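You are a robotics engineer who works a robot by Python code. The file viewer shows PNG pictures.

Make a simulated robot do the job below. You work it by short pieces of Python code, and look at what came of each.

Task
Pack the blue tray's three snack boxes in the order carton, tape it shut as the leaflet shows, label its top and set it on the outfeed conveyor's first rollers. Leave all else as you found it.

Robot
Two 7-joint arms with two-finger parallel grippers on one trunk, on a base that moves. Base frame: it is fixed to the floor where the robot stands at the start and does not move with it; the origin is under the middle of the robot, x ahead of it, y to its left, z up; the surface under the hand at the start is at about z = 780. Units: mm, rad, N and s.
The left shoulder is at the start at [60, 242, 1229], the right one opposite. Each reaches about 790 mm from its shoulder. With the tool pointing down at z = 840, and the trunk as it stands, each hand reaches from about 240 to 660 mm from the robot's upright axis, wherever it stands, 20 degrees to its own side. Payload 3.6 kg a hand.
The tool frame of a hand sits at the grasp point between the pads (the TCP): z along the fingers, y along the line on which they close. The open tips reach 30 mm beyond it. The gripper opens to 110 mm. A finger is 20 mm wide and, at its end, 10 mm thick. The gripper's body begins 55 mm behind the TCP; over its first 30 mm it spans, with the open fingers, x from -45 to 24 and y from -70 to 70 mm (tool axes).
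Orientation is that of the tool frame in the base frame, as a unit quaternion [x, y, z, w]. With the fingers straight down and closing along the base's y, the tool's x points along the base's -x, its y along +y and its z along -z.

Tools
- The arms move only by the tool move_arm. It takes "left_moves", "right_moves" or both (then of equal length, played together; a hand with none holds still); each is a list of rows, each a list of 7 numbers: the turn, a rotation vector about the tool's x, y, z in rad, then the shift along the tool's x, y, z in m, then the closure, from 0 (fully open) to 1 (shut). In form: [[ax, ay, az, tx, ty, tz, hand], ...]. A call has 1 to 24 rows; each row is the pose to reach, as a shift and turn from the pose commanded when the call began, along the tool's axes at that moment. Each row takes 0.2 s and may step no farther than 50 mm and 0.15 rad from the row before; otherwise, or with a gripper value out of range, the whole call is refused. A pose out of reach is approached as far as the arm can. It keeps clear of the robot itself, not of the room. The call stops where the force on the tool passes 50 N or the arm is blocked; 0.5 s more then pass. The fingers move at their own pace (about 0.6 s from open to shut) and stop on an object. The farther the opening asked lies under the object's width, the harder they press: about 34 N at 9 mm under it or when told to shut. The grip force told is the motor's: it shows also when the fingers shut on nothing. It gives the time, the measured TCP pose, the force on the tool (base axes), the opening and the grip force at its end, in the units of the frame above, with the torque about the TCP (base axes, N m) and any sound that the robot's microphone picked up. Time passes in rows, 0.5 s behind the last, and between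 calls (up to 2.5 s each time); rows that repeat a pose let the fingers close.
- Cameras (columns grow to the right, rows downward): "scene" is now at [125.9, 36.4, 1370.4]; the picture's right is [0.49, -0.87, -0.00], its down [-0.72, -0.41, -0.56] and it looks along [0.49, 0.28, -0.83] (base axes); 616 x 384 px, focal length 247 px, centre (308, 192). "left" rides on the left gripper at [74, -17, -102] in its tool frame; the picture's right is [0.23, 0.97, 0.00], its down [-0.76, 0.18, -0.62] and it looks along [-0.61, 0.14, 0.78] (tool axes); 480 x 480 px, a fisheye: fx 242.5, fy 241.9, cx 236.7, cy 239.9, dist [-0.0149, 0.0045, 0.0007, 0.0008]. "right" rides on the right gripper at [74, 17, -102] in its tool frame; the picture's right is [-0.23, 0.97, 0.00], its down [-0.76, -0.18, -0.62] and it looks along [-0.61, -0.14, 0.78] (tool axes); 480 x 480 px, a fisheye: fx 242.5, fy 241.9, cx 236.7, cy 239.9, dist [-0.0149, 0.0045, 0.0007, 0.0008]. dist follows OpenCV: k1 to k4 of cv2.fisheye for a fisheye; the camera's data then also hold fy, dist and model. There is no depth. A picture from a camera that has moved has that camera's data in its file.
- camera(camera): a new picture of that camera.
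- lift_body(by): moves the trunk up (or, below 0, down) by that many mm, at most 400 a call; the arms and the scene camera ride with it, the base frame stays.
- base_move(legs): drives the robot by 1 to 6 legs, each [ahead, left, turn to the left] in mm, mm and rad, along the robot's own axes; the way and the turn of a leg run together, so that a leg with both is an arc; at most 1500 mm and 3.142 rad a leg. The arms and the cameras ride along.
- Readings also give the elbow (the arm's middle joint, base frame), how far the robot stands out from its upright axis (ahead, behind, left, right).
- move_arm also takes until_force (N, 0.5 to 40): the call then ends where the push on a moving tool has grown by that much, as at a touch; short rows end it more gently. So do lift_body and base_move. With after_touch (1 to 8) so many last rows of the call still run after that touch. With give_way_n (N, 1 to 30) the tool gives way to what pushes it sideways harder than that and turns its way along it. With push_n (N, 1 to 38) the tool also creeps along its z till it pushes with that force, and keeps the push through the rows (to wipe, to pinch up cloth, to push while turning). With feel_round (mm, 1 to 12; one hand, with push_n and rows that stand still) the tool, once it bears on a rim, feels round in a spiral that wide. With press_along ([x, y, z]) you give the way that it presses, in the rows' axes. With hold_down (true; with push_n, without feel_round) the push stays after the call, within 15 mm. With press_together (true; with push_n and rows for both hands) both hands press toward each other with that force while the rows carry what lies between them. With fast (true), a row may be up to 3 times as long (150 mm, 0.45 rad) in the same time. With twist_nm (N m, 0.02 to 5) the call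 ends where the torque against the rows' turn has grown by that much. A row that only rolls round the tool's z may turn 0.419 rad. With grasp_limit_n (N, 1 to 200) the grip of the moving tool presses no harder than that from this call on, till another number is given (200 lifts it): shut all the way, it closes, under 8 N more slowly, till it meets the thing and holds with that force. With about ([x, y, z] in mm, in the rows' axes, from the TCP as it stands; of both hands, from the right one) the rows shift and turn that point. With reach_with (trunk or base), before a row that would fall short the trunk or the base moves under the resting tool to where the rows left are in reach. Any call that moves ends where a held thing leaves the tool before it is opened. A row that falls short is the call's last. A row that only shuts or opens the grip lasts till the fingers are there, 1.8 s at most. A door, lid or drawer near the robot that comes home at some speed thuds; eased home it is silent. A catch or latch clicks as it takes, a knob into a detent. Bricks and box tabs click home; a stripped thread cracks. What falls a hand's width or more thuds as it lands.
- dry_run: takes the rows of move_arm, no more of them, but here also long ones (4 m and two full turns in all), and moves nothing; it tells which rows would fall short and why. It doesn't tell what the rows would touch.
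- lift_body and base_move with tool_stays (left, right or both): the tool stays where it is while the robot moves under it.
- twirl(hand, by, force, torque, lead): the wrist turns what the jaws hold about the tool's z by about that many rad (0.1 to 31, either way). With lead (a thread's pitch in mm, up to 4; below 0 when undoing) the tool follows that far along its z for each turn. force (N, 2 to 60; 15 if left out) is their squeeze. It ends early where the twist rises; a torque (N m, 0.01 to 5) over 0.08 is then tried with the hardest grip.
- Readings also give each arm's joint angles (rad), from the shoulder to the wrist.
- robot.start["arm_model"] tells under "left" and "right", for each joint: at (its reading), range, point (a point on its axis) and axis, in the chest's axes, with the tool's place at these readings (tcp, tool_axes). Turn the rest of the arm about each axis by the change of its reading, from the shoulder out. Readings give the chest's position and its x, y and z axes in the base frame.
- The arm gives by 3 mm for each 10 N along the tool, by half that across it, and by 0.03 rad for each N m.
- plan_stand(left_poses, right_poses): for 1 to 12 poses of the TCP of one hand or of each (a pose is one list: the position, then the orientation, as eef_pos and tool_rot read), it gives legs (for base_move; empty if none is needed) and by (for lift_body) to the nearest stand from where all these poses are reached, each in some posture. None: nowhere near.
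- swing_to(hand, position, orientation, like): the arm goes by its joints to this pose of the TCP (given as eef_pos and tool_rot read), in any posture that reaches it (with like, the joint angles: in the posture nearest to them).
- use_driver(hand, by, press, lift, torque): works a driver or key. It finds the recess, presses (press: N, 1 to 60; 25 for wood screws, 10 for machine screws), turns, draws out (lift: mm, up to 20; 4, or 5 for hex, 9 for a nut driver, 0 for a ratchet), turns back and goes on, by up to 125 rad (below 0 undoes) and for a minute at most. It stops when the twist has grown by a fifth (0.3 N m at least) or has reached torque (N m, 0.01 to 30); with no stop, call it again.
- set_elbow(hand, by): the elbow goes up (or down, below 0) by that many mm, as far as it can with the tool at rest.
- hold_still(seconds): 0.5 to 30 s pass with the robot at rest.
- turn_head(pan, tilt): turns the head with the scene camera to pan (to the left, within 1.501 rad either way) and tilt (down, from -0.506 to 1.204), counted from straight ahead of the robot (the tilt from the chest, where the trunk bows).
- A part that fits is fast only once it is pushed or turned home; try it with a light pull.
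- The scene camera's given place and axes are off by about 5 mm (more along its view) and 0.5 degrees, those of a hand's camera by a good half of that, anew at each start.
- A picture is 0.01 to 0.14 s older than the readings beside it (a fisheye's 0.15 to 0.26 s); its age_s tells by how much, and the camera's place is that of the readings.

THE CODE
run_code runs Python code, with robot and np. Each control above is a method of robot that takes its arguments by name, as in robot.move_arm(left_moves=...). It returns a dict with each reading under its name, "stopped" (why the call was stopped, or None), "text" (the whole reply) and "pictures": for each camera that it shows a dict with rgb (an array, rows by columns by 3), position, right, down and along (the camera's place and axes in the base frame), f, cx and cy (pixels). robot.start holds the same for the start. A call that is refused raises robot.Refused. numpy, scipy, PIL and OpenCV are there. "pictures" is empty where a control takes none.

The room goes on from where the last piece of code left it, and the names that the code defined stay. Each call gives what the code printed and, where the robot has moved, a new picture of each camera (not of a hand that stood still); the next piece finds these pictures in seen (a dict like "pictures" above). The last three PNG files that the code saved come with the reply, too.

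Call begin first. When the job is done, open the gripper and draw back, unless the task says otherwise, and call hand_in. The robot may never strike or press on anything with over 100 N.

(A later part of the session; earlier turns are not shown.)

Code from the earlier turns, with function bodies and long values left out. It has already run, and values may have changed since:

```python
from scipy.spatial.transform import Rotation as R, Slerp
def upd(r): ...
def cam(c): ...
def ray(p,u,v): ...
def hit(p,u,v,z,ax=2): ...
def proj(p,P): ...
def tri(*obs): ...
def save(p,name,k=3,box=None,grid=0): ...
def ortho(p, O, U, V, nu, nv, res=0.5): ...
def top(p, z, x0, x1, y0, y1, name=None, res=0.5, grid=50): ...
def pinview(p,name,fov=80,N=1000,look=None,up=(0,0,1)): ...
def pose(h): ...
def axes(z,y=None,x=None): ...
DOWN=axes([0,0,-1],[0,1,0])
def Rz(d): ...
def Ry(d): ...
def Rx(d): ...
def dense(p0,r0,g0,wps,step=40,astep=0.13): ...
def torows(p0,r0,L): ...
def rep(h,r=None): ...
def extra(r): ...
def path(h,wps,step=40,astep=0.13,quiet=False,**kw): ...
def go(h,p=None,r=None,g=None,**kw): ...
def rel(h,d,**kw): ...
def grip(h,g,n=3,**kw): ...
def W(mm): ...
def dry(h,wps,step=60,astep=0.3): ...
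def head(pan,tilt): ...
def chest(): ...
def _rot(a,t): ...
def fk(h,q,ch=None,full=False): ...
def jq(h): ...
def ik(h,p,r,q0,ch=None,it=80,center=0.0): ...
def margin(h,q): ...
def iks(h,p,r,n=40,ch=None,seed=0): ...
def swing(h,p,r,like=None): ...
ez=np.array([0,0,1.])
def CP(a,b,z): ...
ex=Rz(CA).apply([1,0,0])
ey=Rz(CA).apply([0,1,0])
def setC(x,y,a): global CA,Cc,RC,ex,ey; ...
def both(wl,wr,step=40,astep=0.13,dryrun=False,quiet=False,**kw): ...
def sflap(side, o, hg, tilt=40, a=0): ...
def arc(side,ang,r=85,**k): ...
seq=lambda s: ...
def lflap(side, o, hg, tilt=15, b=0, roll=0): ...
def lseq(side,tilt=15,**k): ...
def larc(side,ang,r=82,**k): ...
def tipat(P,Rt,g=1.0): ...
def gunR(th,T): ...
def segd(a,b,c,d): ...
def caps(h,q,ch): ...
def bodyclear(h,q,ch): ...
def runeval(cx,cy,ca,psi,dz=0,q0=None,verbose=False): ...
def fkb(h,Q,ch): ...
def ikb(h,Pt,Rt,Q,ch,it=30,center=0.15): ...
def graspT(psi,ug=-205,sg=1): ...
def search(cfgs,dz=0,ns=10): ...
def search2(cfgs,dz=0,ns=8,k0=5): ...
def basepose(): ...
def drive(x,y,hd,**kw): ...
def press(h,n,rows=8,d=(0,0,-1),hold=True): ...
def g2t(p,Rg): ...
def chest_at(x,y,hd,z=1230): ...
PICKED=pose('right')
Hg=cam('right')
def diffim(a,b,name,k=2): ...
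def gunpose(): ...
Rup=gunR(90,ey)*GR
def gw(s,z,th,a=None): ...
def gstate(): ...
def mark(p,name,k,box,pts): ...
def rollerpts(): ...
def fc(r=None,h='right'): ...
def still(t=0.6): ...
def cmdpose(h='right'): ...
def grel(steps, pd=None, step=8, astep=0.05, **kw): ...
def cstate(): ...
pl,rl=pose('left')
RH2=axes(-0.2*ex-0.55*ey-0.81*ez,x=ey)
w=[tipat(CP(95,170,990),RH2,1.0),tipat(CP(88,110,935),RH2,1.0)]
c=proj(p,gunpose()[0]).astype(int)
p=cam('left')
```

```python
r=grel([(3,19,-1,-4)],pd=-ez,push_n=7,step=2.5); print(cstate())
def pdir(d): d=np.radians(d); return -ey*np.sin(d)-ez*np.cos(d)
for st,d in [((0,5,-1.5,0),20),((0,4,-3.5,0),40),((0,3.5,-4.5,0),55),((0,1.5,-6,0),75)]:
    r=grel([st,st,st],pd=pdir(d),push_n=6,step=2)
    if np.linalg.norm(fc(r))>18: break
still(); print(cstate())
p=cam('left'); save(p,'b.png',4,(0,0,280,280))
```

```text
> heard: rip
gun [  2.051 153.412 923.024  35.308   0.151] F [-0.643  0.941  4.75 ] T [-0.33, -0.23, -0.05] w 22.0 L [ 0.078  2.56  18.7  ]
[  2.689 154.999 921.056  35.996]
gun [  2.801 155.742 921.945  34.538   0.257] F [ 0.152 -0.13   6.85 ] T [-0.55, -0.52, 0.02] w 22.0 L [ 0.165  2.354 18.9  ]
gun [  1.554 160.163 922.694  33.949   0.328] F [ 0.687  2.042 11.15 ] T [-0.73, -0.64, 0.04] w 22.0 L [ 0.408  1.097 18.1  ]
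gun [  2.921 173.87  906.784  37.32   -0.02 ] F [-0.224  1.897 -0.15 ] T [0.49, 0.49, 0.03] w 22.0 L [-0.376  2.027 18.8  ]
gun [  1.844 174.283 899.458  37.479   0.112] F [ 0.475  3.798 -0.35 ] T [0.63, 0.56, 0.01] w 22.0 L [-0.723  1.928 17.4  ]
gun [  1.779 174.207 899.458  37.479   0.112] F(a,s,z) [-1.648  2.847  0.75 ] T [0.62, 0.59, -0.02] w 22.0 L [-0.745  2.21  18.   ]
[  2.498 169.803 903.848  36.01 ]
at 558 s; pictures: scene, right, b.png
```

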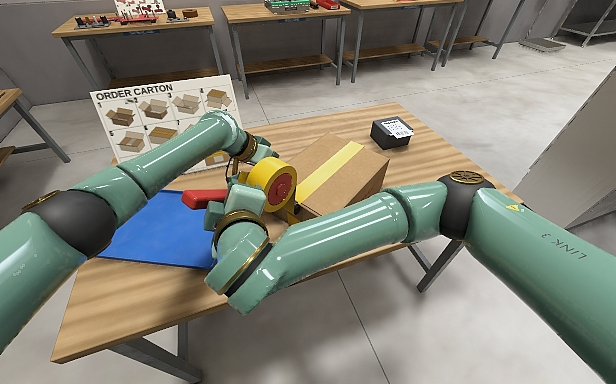

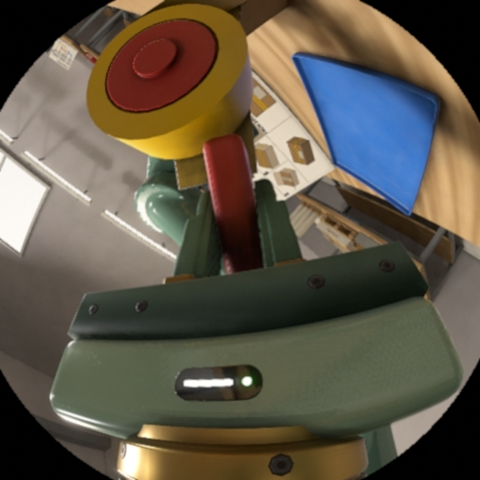

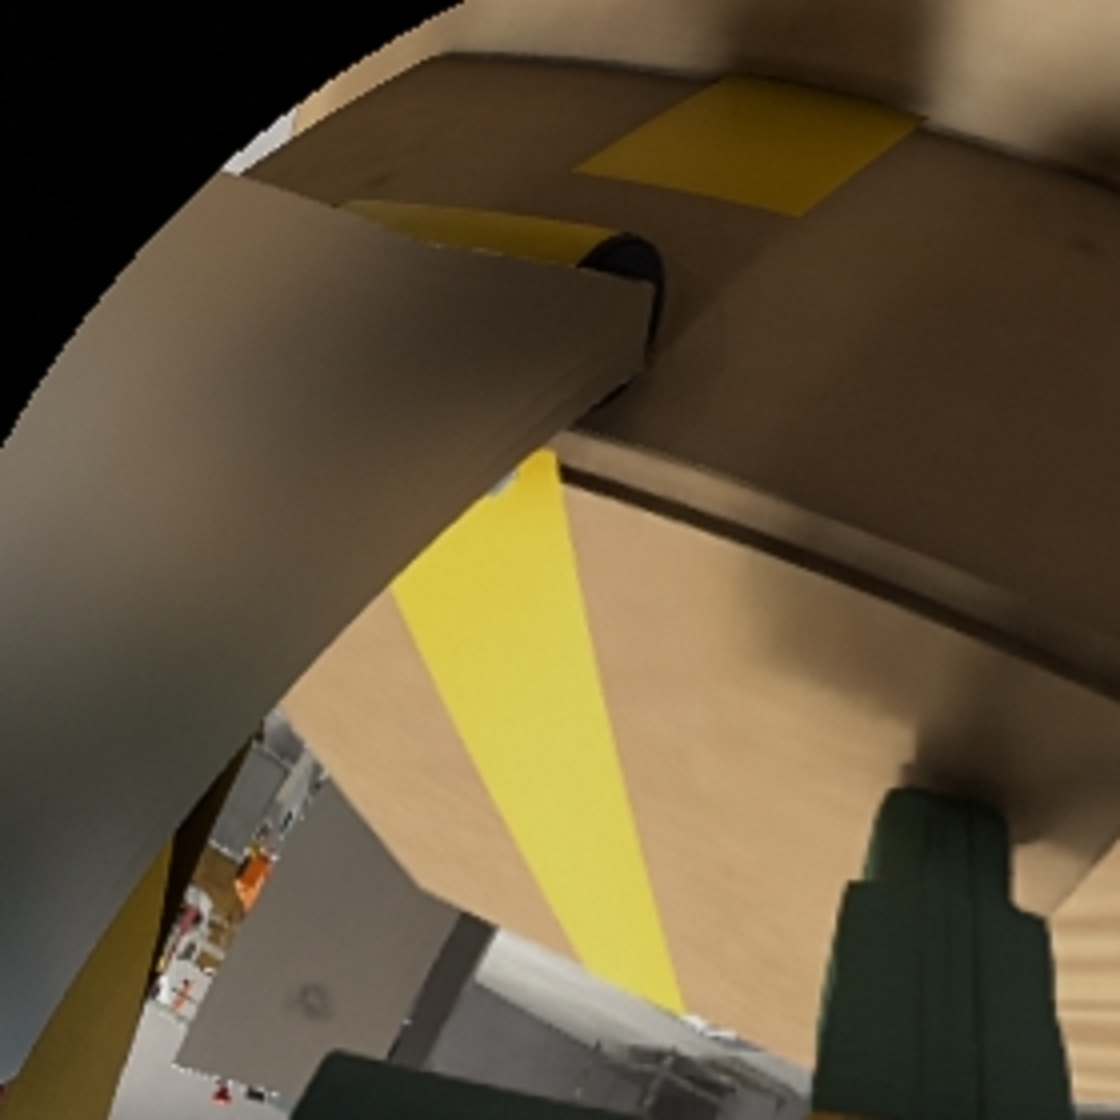

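```python
r=grel([(0,-1.5,0,0)]*4,pd=-ey,push_n=6)
r=grel([(0,0,-25,-2)],pd=-ey,push_n=6,step=2.5)
p=cam('left'); save(p,'a.png',4,(0,0,280,200))
r=grel([(0,0,-24,0)],pd=-ey,push_n=6,step=2.5); still(); print(cstate())
p=cam('left'); save(p,'b.png',4,(0,0,280,200))
```

```text
> heard: rip
gun [  2.444 173.147 898.946  37.754   0.131] F [-0.439  4.576  0.95 ] T [0.71, 0.71, -0.04] w 22.0 L [-2.048  2.531 17.1  ]
   > heard: rip, rip
gun [  1.339 170.344 873.069  36.191  -0.062] F [0.609 5.653 0.45 ] T [0.82, 0.76, -0.06] w 21.9 L [ 0.005  1.703 18.2  ]
   > heard: snap, rip
gun [  1.045 169.566 847.615  36.485   0.007] F [-0.271  6.008  0.75 ] T [0.9, 0.77, 0.0] w 22.0 L [-0.457  0.389 17.2  ]
gun [  0.777 169.522 847.641  36.465  -0.043] F(a,s,z) [-0.149  5.379  0.85 ] T [0.92, 0.8, 0.05] w 22.0 L [-1.218  1.037 17.1  ]
[  0.788 163.184 853.801  34.37 ]
at 569 s; pictures: scene, right, a.png, b.png
```

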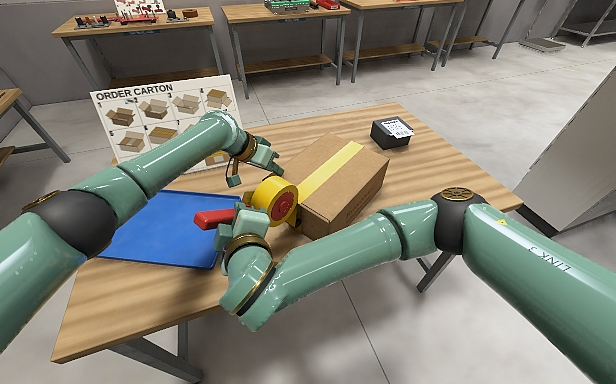

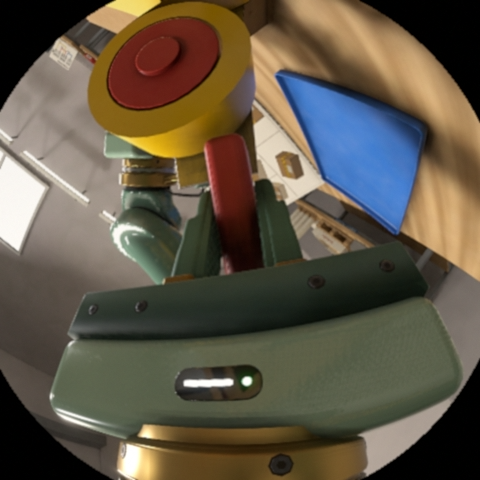

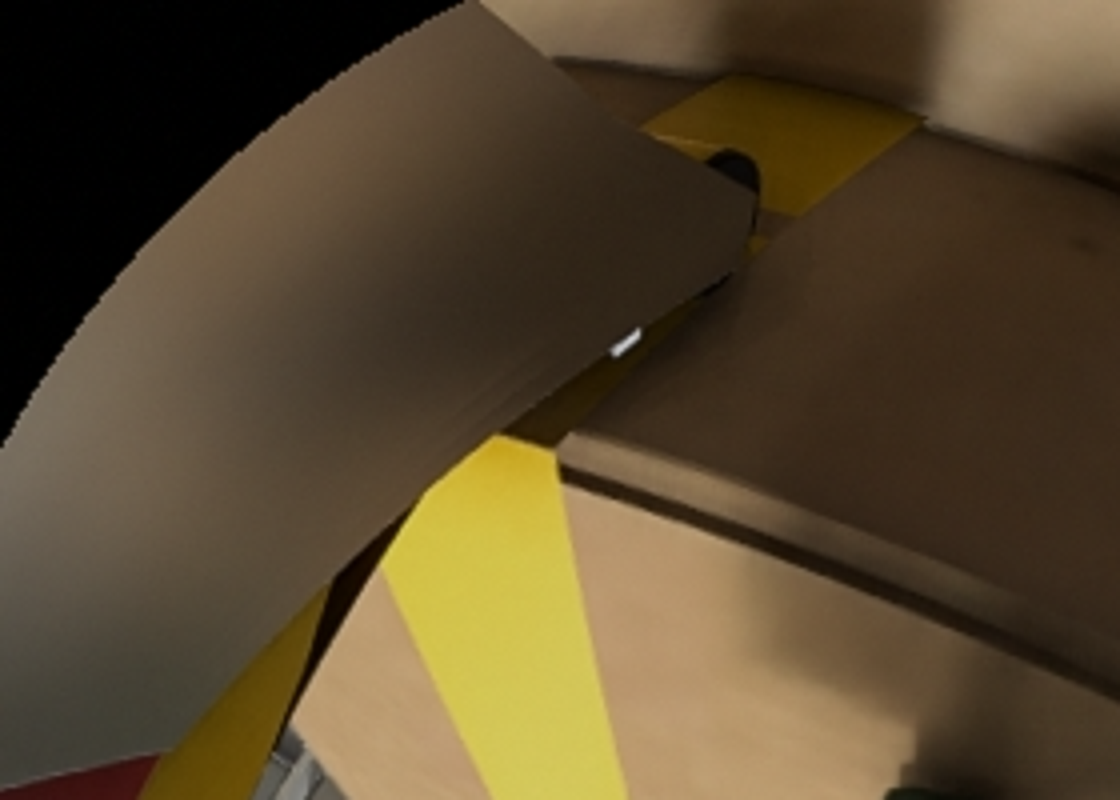

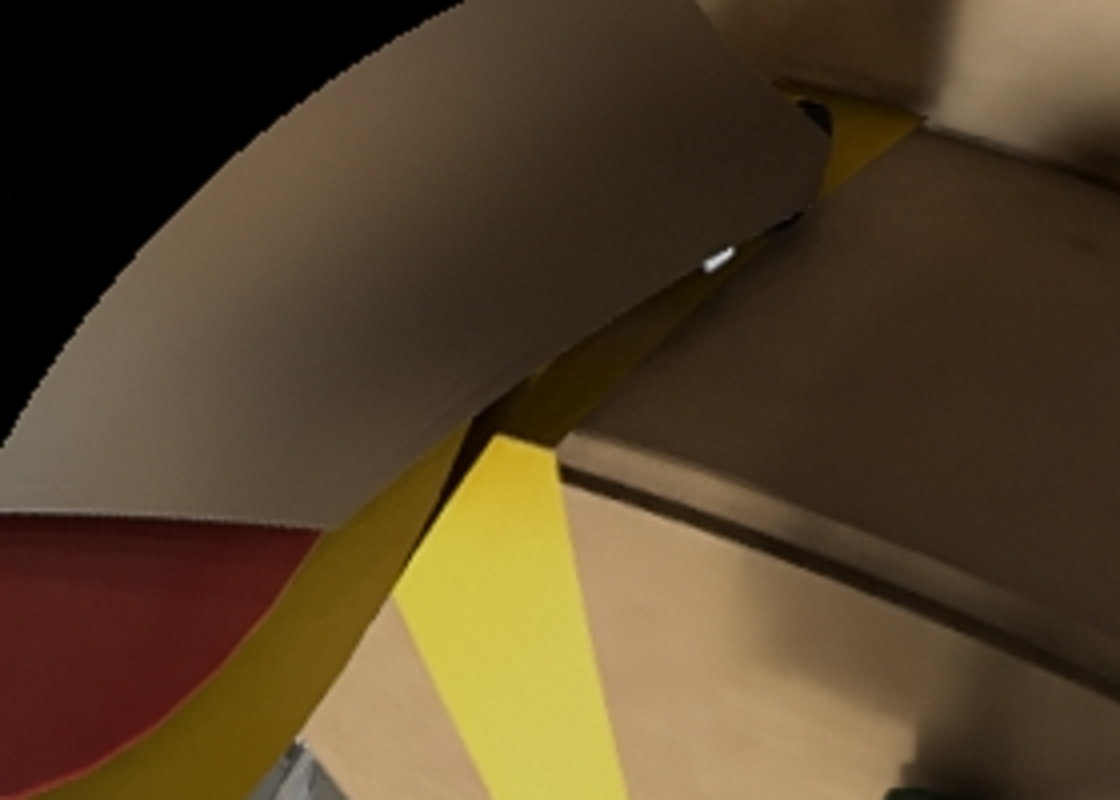

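```python
r=grel([(0,20,-4,0)],step=2.5); still()
p=cam('left'); save(p,'b.png',5,(60,0,280,160))
```

```text
gun [  0.15  180.279 850.018  34.06   -0.135] F [-0.164  0.271 -0.35 ] T [0.26, 0.26, 0.01] w 21.9 L [ 0.021  3.265 18.1  ]
gun [  0.085 180.203 849.918  34.06   -0.135] F(a,s,z) [0.13  0.152 0.35 ] T [0.27, 0.27, 0.0] w 21.9 L [-0.734  2.069 18.1  ]
at 575 s; pictures: scene, right, b.png
```

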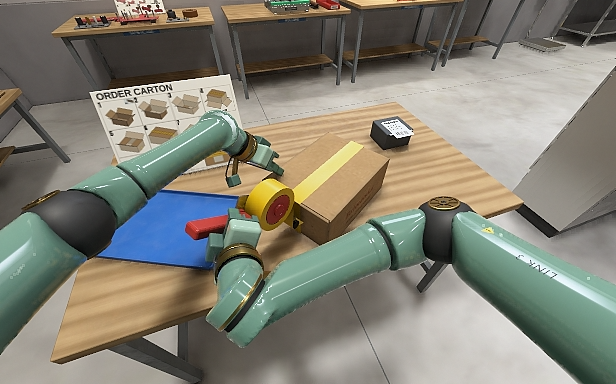

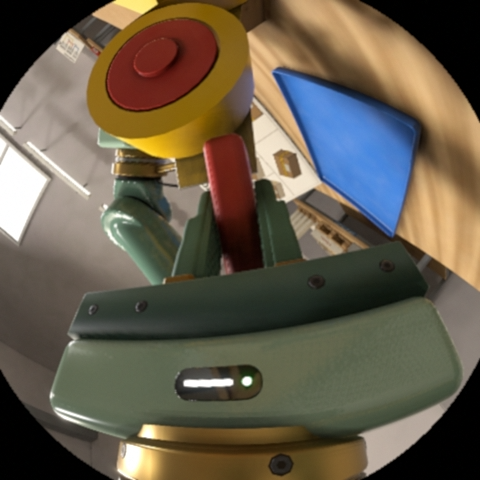

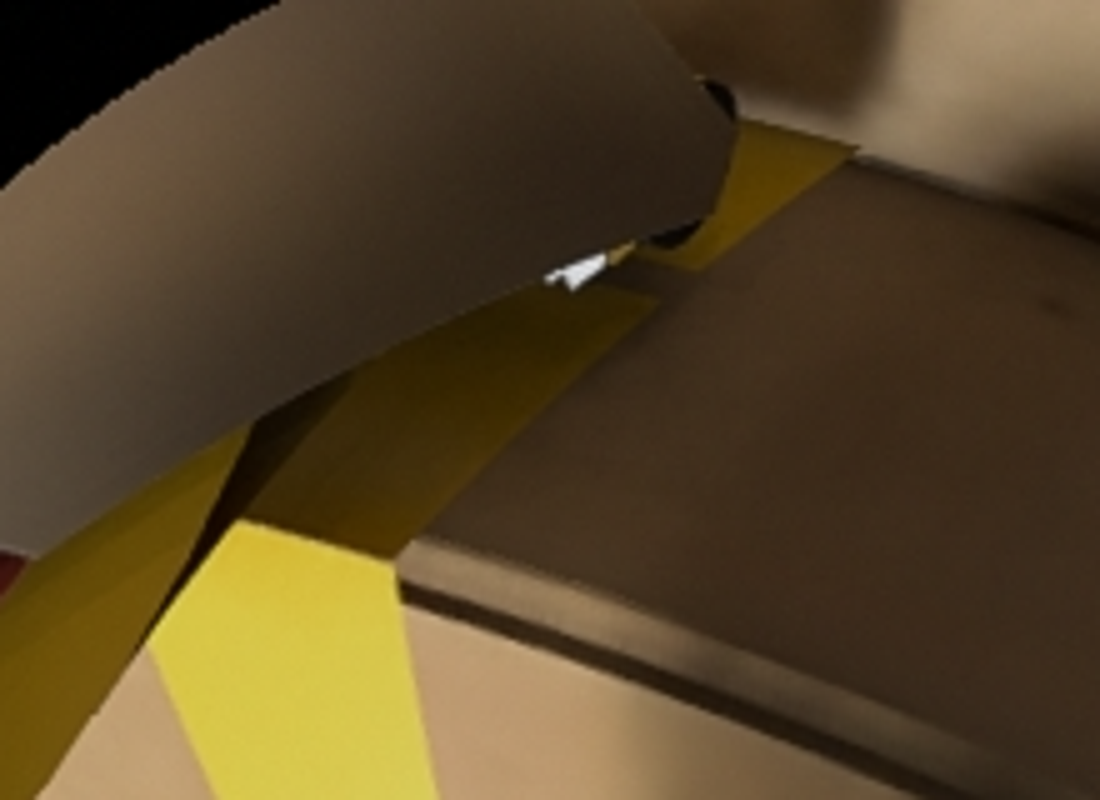

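```python
r=grel([(0,30,5,8),(-20,35,100,40)],step=8); still()
pl,rl=pose('left')
r=path('left',[(pl+ez*25,),(pl+ez*100+ey*40+ex*40,)],step=20)
r=path('right',[gw(120,1000,90,a=-190)],step=30,astep=0.08)
r=upd(robot.hold_still(seconds=3)); extra(r)
p=cam('scene'); c=proj(p,CP(0,0,880)).astype(int); mark(p,'a.png',6,(c[0]-90,c[1]-80,c[0]+90,c[1]+80),[])
```

```text
> heard: snap
gun [-17.305 213.457 950.648  73.593  -0.111] F [ 0.057 -0.705  0.35 ] T [0.11, 0.13, 0.0] w 21.8 L [ 0.078  2.56  18.   ]
gun [-17.433 214.353 950.181  73.89   -0.17 ] F(a,s,z) [ 0.369 -0.183  0.95 ] T [0.12, 0.13, -0.02] w 21.8 L [-0.032  3.048 17.1  ]
   > left joints allow a turn about the tool's z of: [3.316, -3.142]
left pos [ 366.7  325.  1031.5] z [ 0.2   -0.551 -0.81 ] y [ 0.742  0.626 -0.242] F [-0.3, -0.4, 0.6] T [0.04, 0.0, 0.02] w 0.0 gf 26.0 stop: None
   > right joints allow a turn about the tool's z of: [2.443, -3.665]
right pos [ 160.8   51.9 1213.1] z [ 0.619  0.534 -0.576] y [-0.654  0.757 -0.002] F [0.0, 0.6, -3.6] T [0.0, 0.09, -0.01] w 21.8 gf 34.2 stop: None
at 591 s; pictures: scene, right, left, a.png
```

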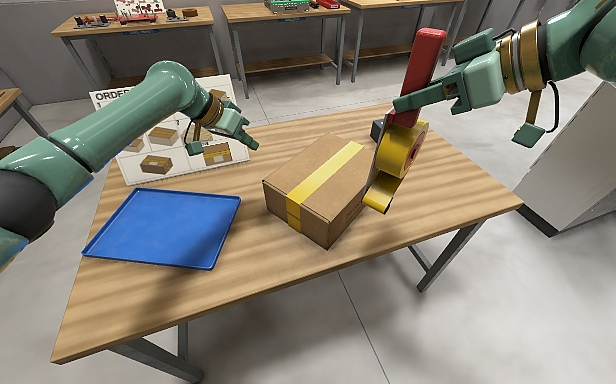

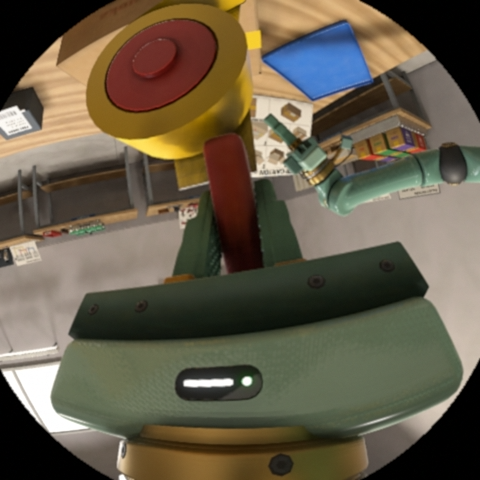

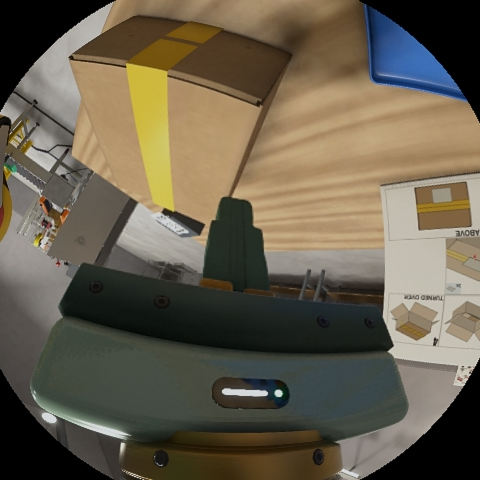

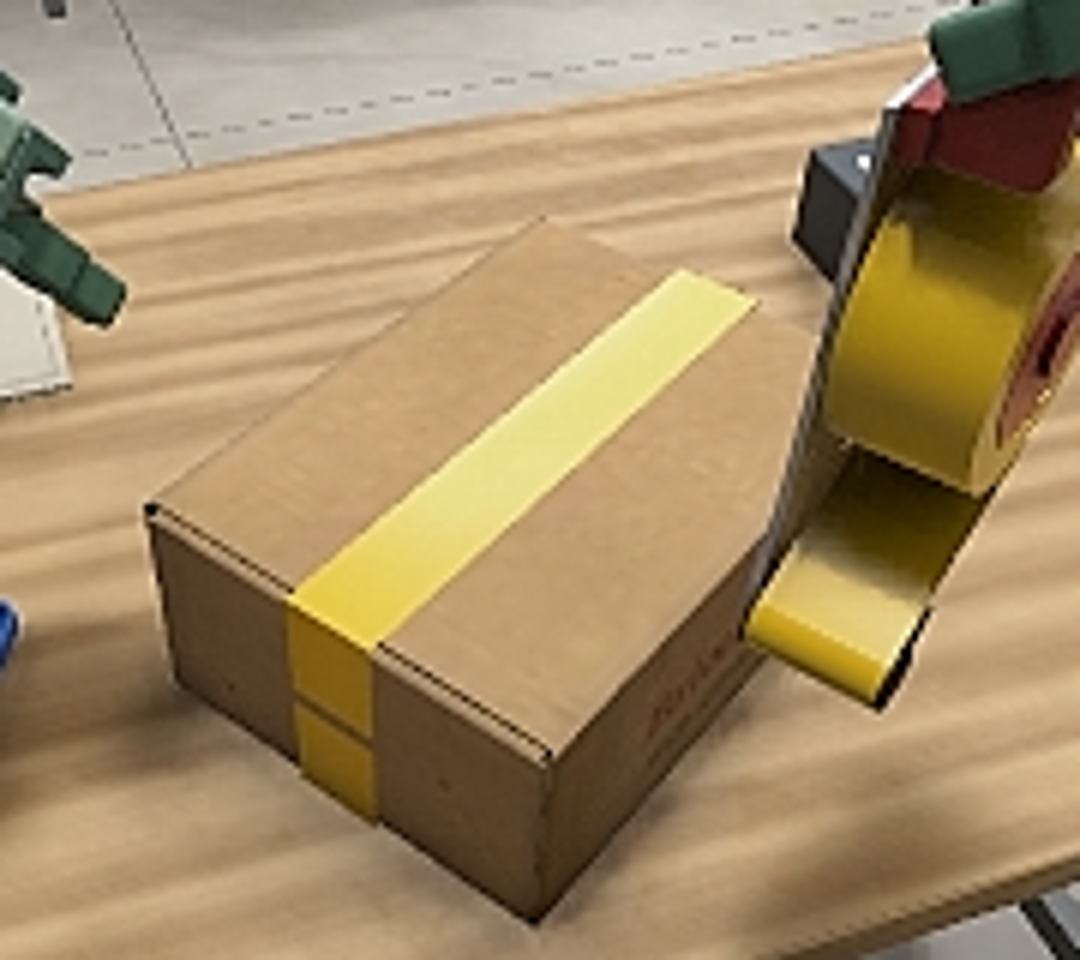

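```python
b=basepose(); Q=R.from_euler('z',b[2]); B0=np.array([b[0],b[1],0])
r=path('left',[(B0+Q.apply([400,330,1100]),Rz(-8)*DOWN)])
r=path('right',[(B0+Q.apply([500,-260,1200]),Rup)],step=30)
r=drive(-200,-130,-8)
w=[([290,-345,1010],PICKED[1])]
dry('right',w+[(PICKED[0],PICKED[1])])
r=path('right',w,step=25,astep=0.09); print(jq('right'))
p=cam('right'); pinview(p,'a.png',fov=50,N=900,look=CP(0,-157,850)); diffim(Hg,p,'b.png')
```

```text
> left joints allow a turn about the tool's z of: [5.061, -1.571]
left pos [ 132.5  571.7 1097.3] z [ 0.01  -0.001 -1.   ] y [0.134 0.991 0.001] F [0.1, 0.4, 0.7] T [-0.04, 0.0, 0.01] w 0.0 gf 26.5 stop: None
   > right joints allow a turn about the tool's z of: [2.793, -3.491]
right pos [ 152.5  -28.  1199.5] z [ 0.622  0.531 -0.575] y [-0.648  0.761  0.002] F [0.6, 0.3, -4.1] T [0.01, 0.09, 0.03] w 21.8 gf 33.6 stop: None
base [-194.9   -122.2     -0.135] None
every row is in reach
   > right joints allow a turn about the tool's z of: [4.363, -1.571]
   > right joints allow a turn about the tool's z of: [5.411, -1.047]
right pos [ 291.7 -346.  1010.9] z [ 0.546  0.174 -0.82 ] y [ 0.311 -0.95   0.005] F [0.8, -0.4, -4.0] T [-0.23, 0.37, -0.01] w 21.8 gf 33.6 stop: None
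[ 1.002  0.728 -0.918  2.07   1.349 -1.717 -2.004]
at 610 s; pictures: scene, right, left, a.png, b.png
```

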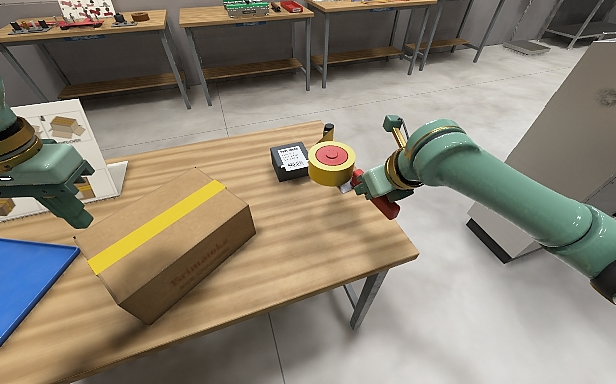

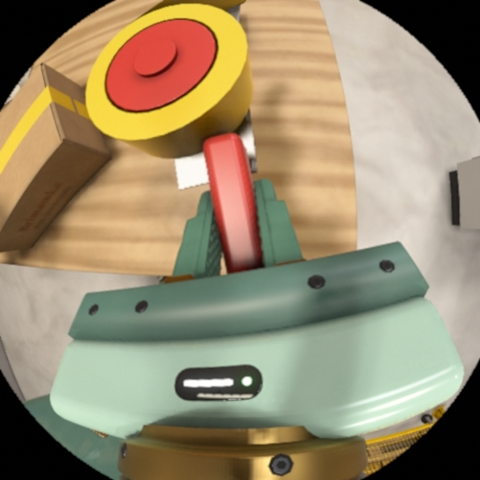

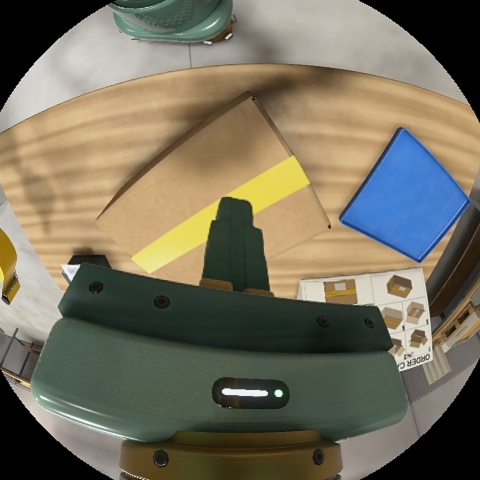

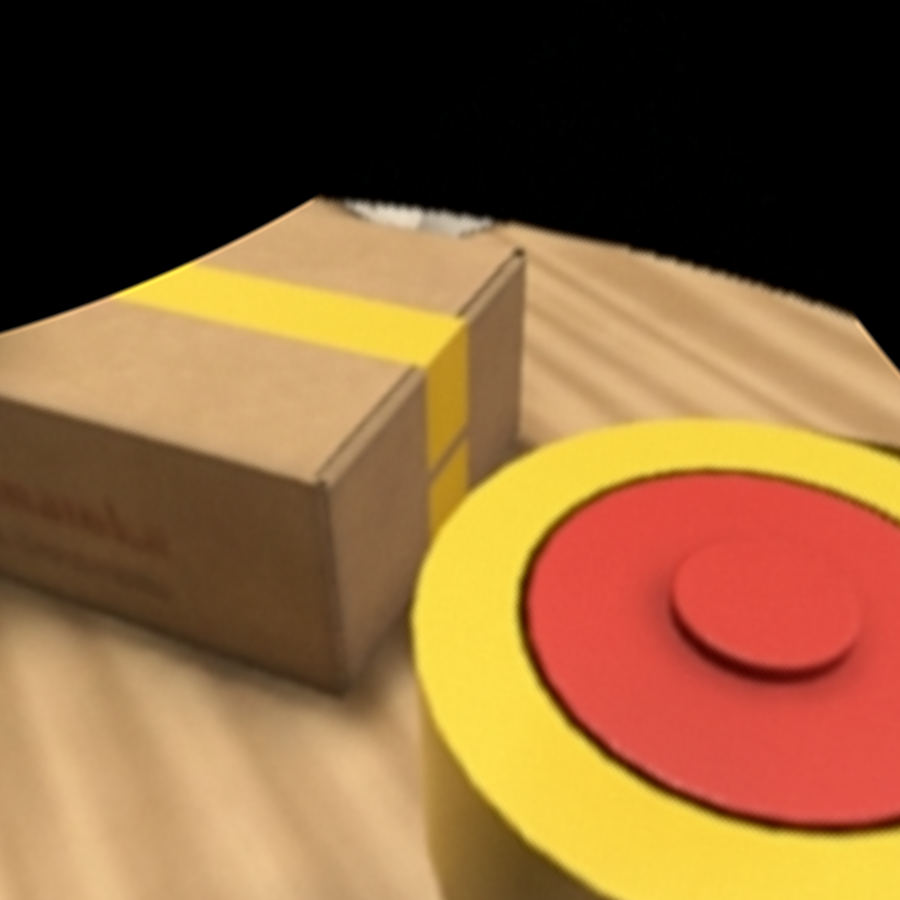

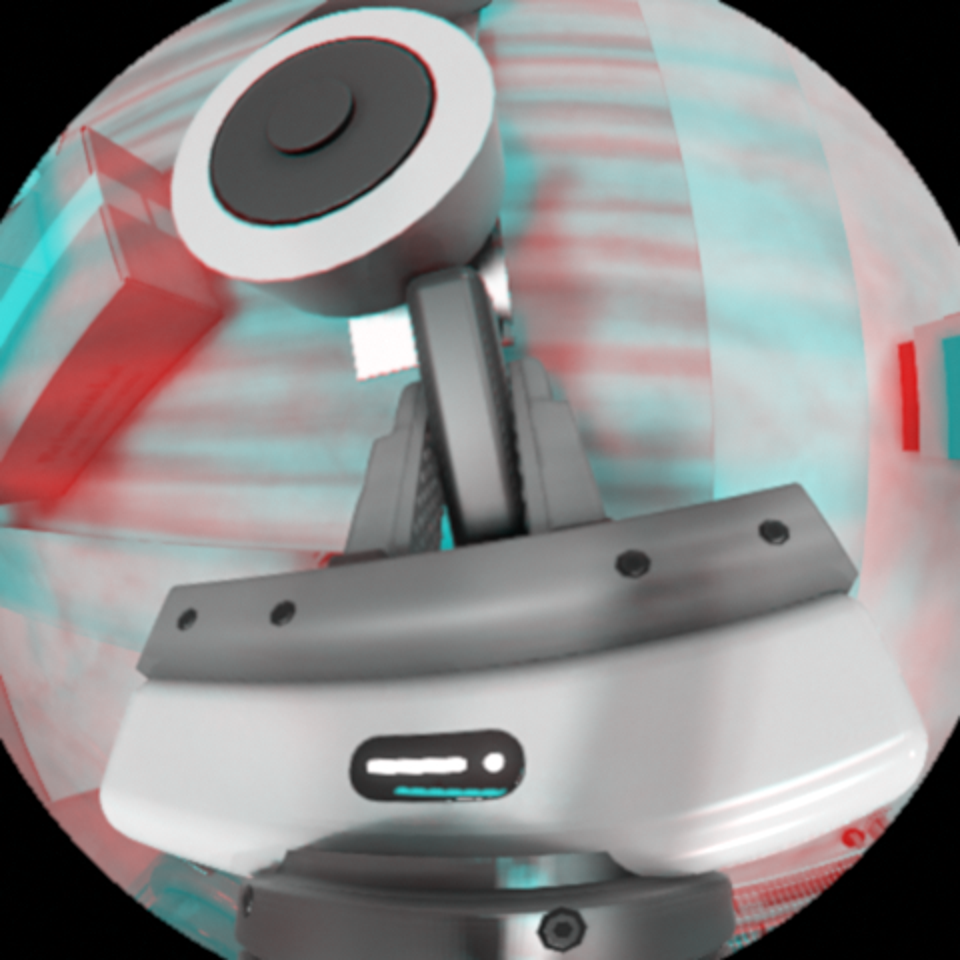

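```python
r=go('right',PICKED[0]+[0,0,20],PICKED[1],step=20)
r=go('right',PICKED[0]+[0,0,-5],PICKED[1],step=3,until_force=4)
r=upd(robot.hold_still(seconds=0.6)); rep('right',r)
```

```text
> right joints allow a turn about the tool's z of: [3.491, -1.92]
right pos [ 305.3 -343.8  837.9] z [ 0.544  0.174 -0.821] y [ 0.311 -0.95   0.005] F [-0.1, -0.3, -4.5] T [-0.2, 0.31, -0.02] w 21.8 gf 34.2 stop: None
   > right joints allow a turn about the tool's z of: [3.316, -1.92]
   > stopped in row 9 (right hand): the force on the tool changed by as much as was asked; the commanded pose now lies on the row's line, as far along as the tool got
right pos [ 303.9 -344.8  816.8] z [ 0.547  0.182 -0.817] y [ 0.312 -0.95  -0.003] F [-0.1, 0.6, -3.6] T [-0.19, 0.31, 0.02] w 21.8 gf 34.0 stop: stopped in row 9 (right hand): the force on the tool changed by as much as was asked; the commanded pose now lies on the row's line, as far along as the tool got
right pos [ 304.  -344.8  816.8] z [ 0.546  0.184 -0.817] y [ 0.312 -0.95  -0.005] F [0.3, -0.1, -2.4] T [-0.21, 0.35, 0.0] w 21.8 gf 34.1 stop: None
at 618 s; pictures: scene, right
```

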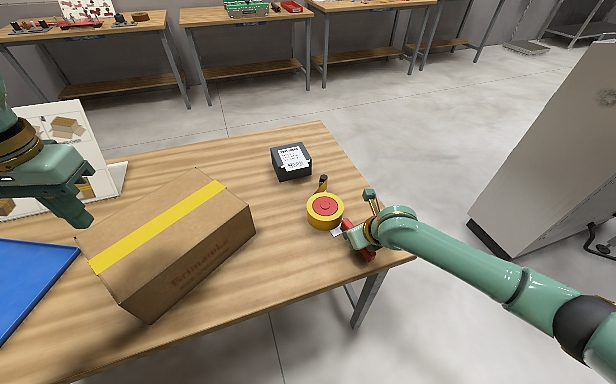

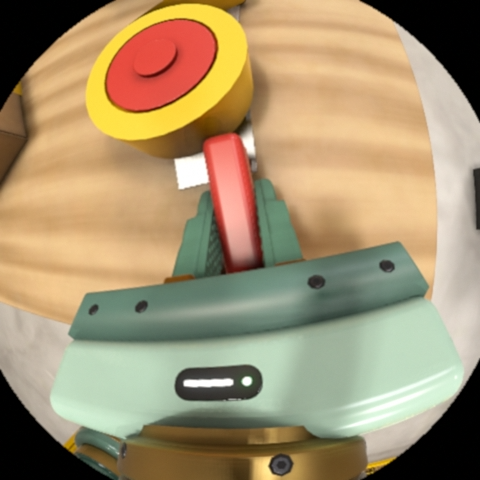

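```python
r=grip('right',W(56),n=4)
r=go('right',PICKED[0]+[-15,-5,150],PICKED[1],step=20)
p=cam('right'); top(p,830,200,560,-420,-180,'a.png',res=0.4,grid=20)
r=go('right',[300,-330,1080],PICKED[1])
RD=Rz(8.6)*DOWN
q,e=ik('right',[330,-300,1080],RD,[1.578,1.027,-1.239,1.891,2.43,-2.29,1.693],center=0.2); print(q,e)
r=swing('right',[330,-300,1080],RD,q)
r=drive(0,-40,8.6)
```

```text
> right joints allow a turn about the tool's z of: [3.316, -1.92]
right pos [ 304.4 -344.8  816.3] z [ 0.546  0.184 -0.817] y [ 0.312 -0.95  -0.005] F [-0.3, 0.4, -0.1] T [0.03, -0.02, -0.02] w 55.6 gf 0.1 stop: None
   > right joints allow a turn about the tool's z of: [5.411, -1.047]
right pos [ 290.6 -348.7  968.8] z [ 0.543  0.174 -0.822] y [ 0.311 -0.95   0.004] F [0.4, 0.7, 0.4] T [0.01, 0.02, 0.0] w 55.6 gf 0.0 stop: None
   > right joints allow a turn about the tool's z of: [4.887, -1.047]
right pos [ 301.5 -327.1 1080.4] z [ 0.543  0.174 -0.822] y [ 0.311 -0.95   0.004] F [0.1, -0.2, 0.4] T [-0.04, -0.01, -0.02] w 55.6 gf 0.1 stop: None
[ 1.7    0.36  -1.437  1.353  2.279 -2.114  1.432] 0.024647380737105942
right pos [ 330.6 -299.1 1079.5] z [ 0.002 -0.002 -1.   ] y [-0.144  0.99  -0.002] F [1.0, 0.1, -0.2] T [-0.01, 0.02, -0.02] w 55.6 gf 0.1 stop: None
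[ 1.698  0.363 -1.436  1.358  2.276 -2.114  1.44 ]
base [  1.1   -45.6     0.147] None
at 634 s; pictures: scene, right, left, a.png
```

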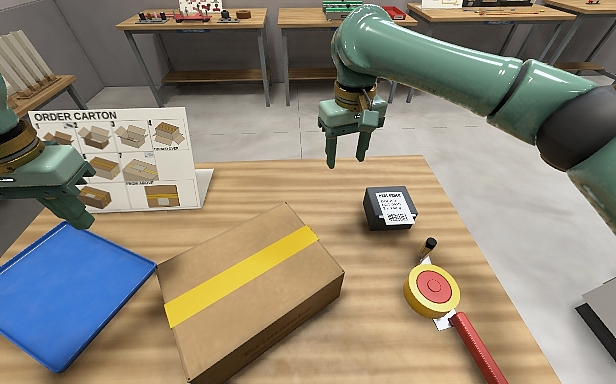

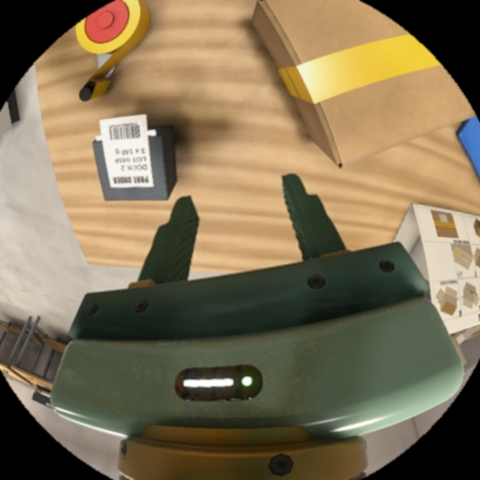

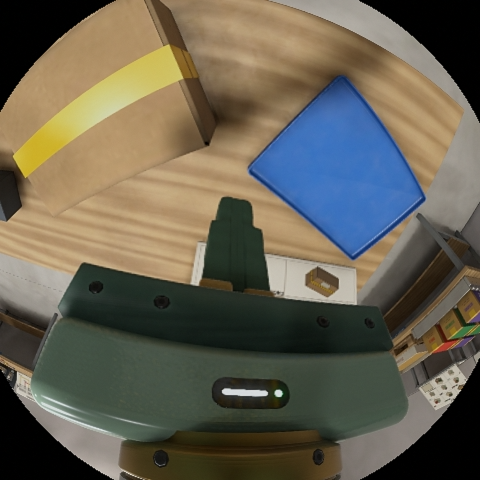

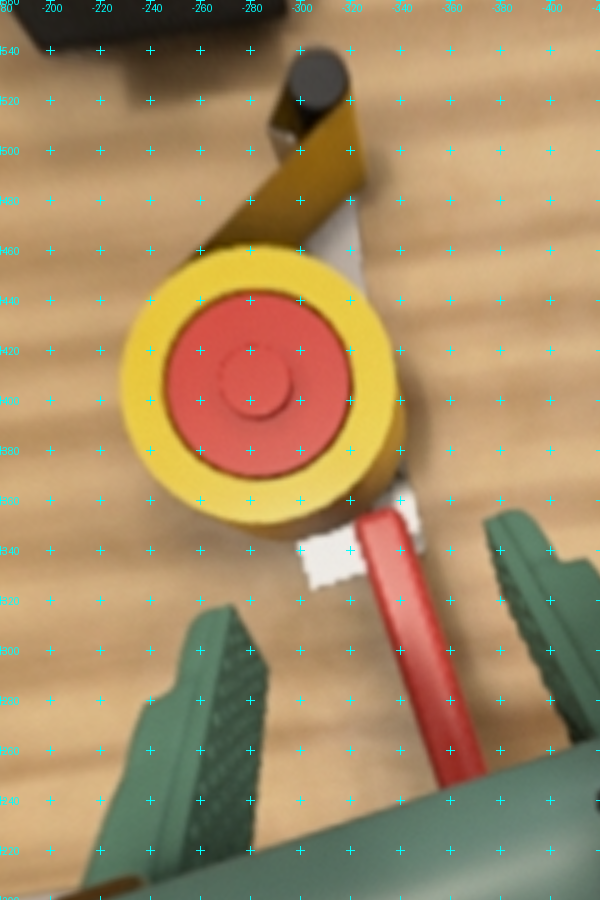

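```python
r=go('right',[590,-250,945],RD,0.0)
D1=cam('right'); save(D1,'a.png',4,(120,60,380,290),grid=20)
Rs=Rz(8.6)*Rx(-50)*DOWN
w=[([600,-170,960],Rz(8.6)*Rx(-25)*DOWN),([610,-135,905],Rs)]
dry('right',w)
w2=[([620,-300,960],Rz(8.6)*Rx(25)*DOWN),([640,-345,905],Rz(8.6)*Rx(55)*DOWN)]
dry('right',w2)
r=path('right',w2)
D2=cam('right'); save(D2,'b.png',4,(120,60,380,290),grid=20)
```

```text
> right joints allow a turn about the tool's z of: [1.92, -4.363]
right pos [ 589.9 -248.9  945.1] z [ 0.002  0.002 -1.   ] y [-0.154  0.988  0.002] F [0.9, 0.0, 0.5] T [0.01, 0.01, -0.02] w 110.1 gf 0.1 stop: None
every row is in reach
right hand would fall short: row 2 (row 2: the arm is stretched; short by 34.0 mm and 0.244 rad; the last pose is in reach with the trunk moved by -200.0 mm; with reach_with the robot looks for a place from which the rows are in reach)
   > right hand out of reach, approached as far as the arm can: row 7 (row 7: the arm is stretched; short by 3.0 mm and 0.017 rad)
   > right joints allow a turn about the tool's z of: [2.793, -3.316]
right pos [ 629.4 -327.4  929.7] z [-0.1    0.66  -0.745] y [-0.111  0.736  0.667] F [0.5, 0.2, 0.4] T [0.01, -0.01, 0.01] w 110.1 gf 0.0 stop: None
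at 642 s; pictures: scene, right, a.png, b.png
```

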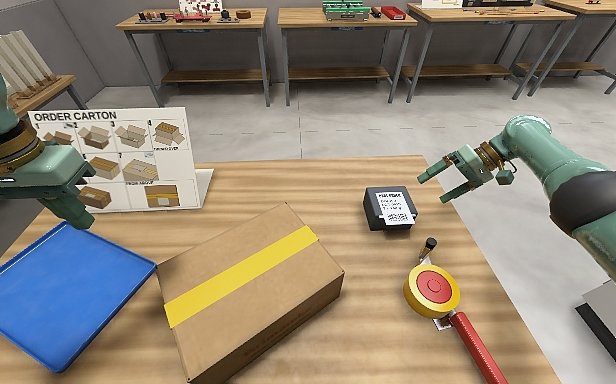

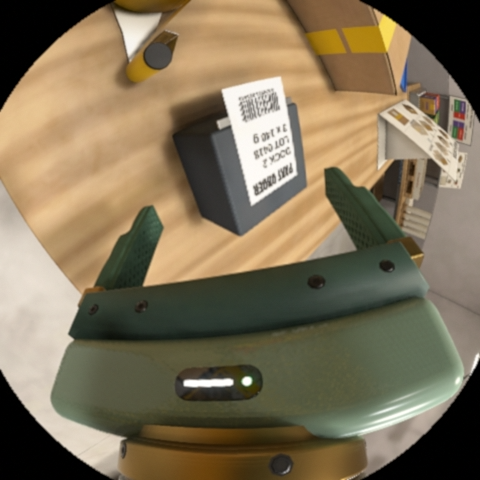

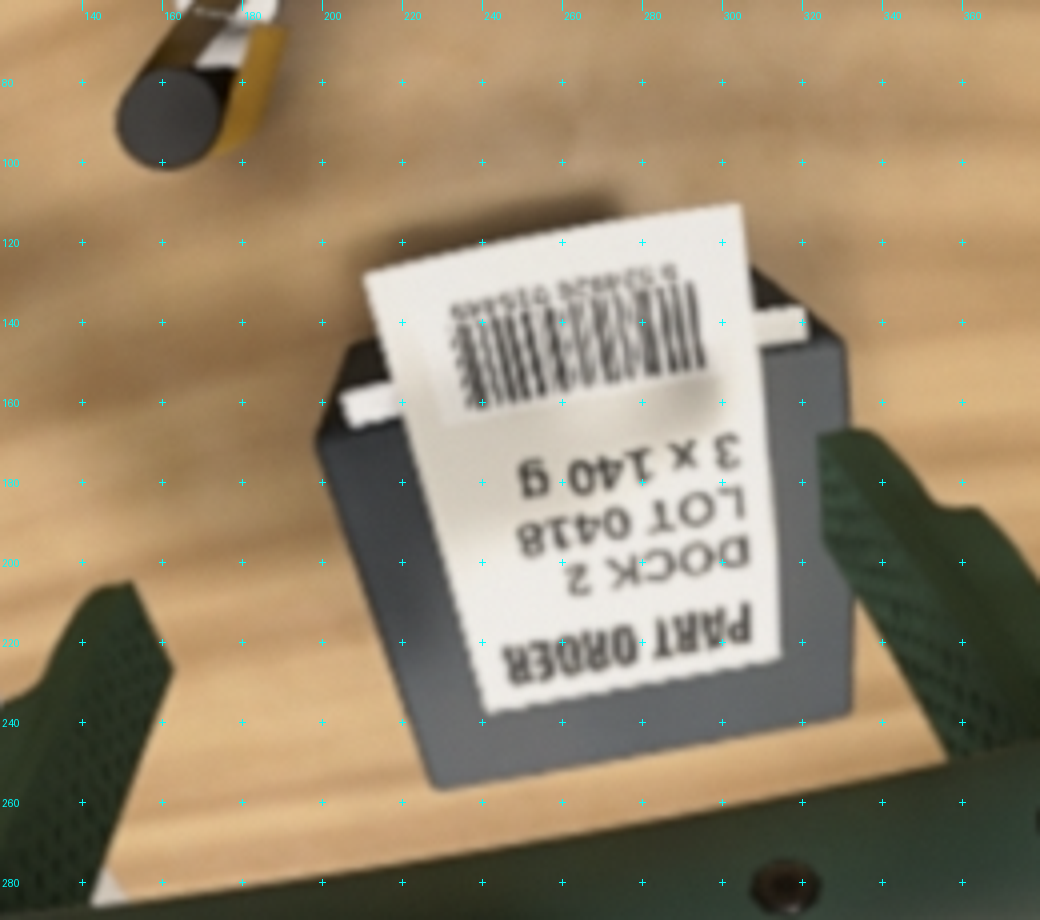

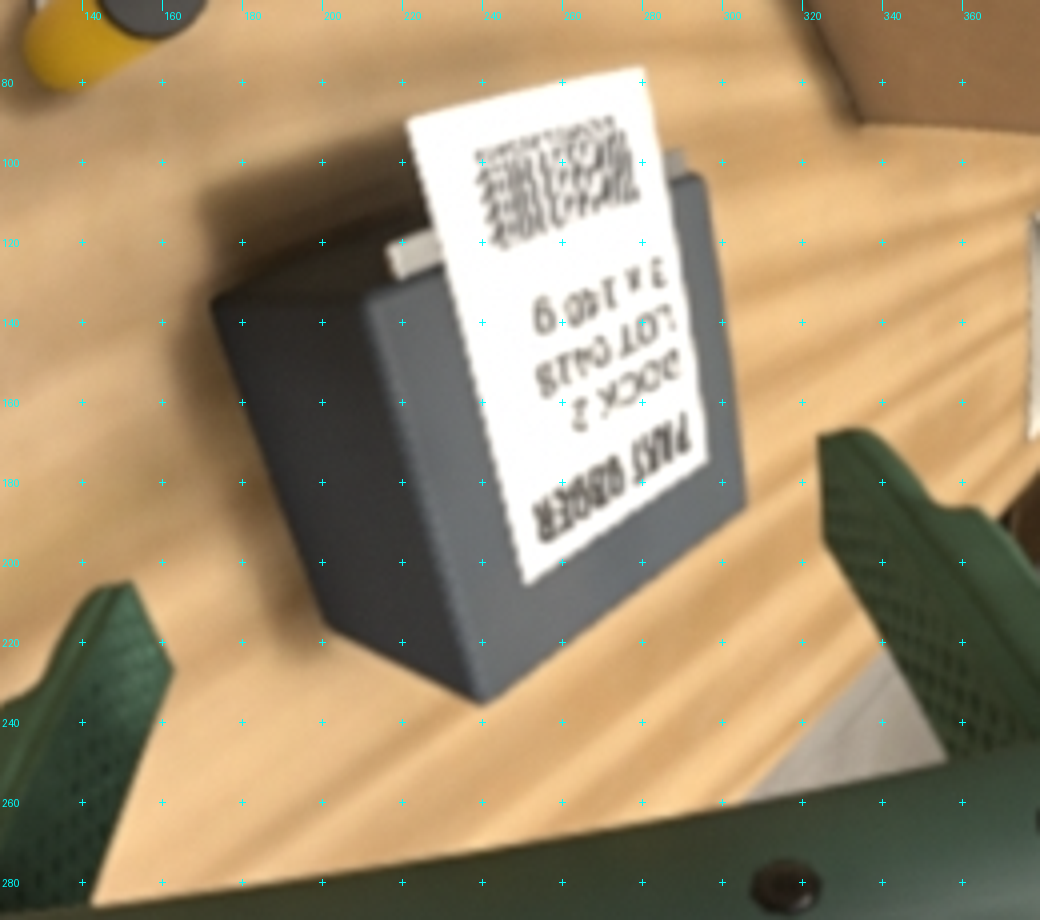

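```python
LC={}
for n,a,b in [('NR',(210.3,127.7),(221,89.3)),('NL',(304.7,110),(280.7,76)),('FL',(314.7,223.7),(296.7,175)),('FR',(241,238),(250.7,205.7)),('barR',(204.5,158),(218.5,120.5)),('boxNR',(198.5,169.5),(211,134)),('boxFR',(228,257),(240.5,236)),('boxNL',(330.5,144.5),(295.5,103))]:
    X,e=tri((D1,*a),(D2,*b)); LC[n]=X; print(n,X,e)
print(np.linalg.norm(LC['NR']-LC['NL']),np.linalg.norm(LC['FR']-LC['NR']),np.linalg.norm(LC['FL']-LC['NL']))
r=path('right',[([590,-270,1010],RD)])
```

```text
NR [ 553.435 -268.349  857.105] [1.2, 1.2]
NL [ 541.679 -193.846  858.569] [1.0, 1.0]
FL [ 653.503 -176.994  857.763] [1.8, 1.8]
FR [ 665.093 -251.836  858.05 ] [1.3, 1.3]
barR [ 578.962 -276.012  858.2  ] [1.5, 1.5]
boxNR [ 589.365 -283.087  855.617] [1.1, 1.1]
boxFR [ 692.442 -267.662  856.034] [1.8, 1.8]
boxNL [ 571.381 -169.392  855.953] [1.0, 1.0]
75.43875584950094 112.87618271351047 113.08961056953989
   > right joints allow a turn about the tool's z of: [1.92, -4.538]
right pos [ 591.9 -269.6 1009.3] z [-0.002 -0.004 -1.   ] y [-0.148  0.989 -0.004] F [1.1, 0.5, -0.2] T [0.0, 0.0, -0.04] w 110.1 gf 0.1 stop: None
at 647 s; pictures: scene, right
```

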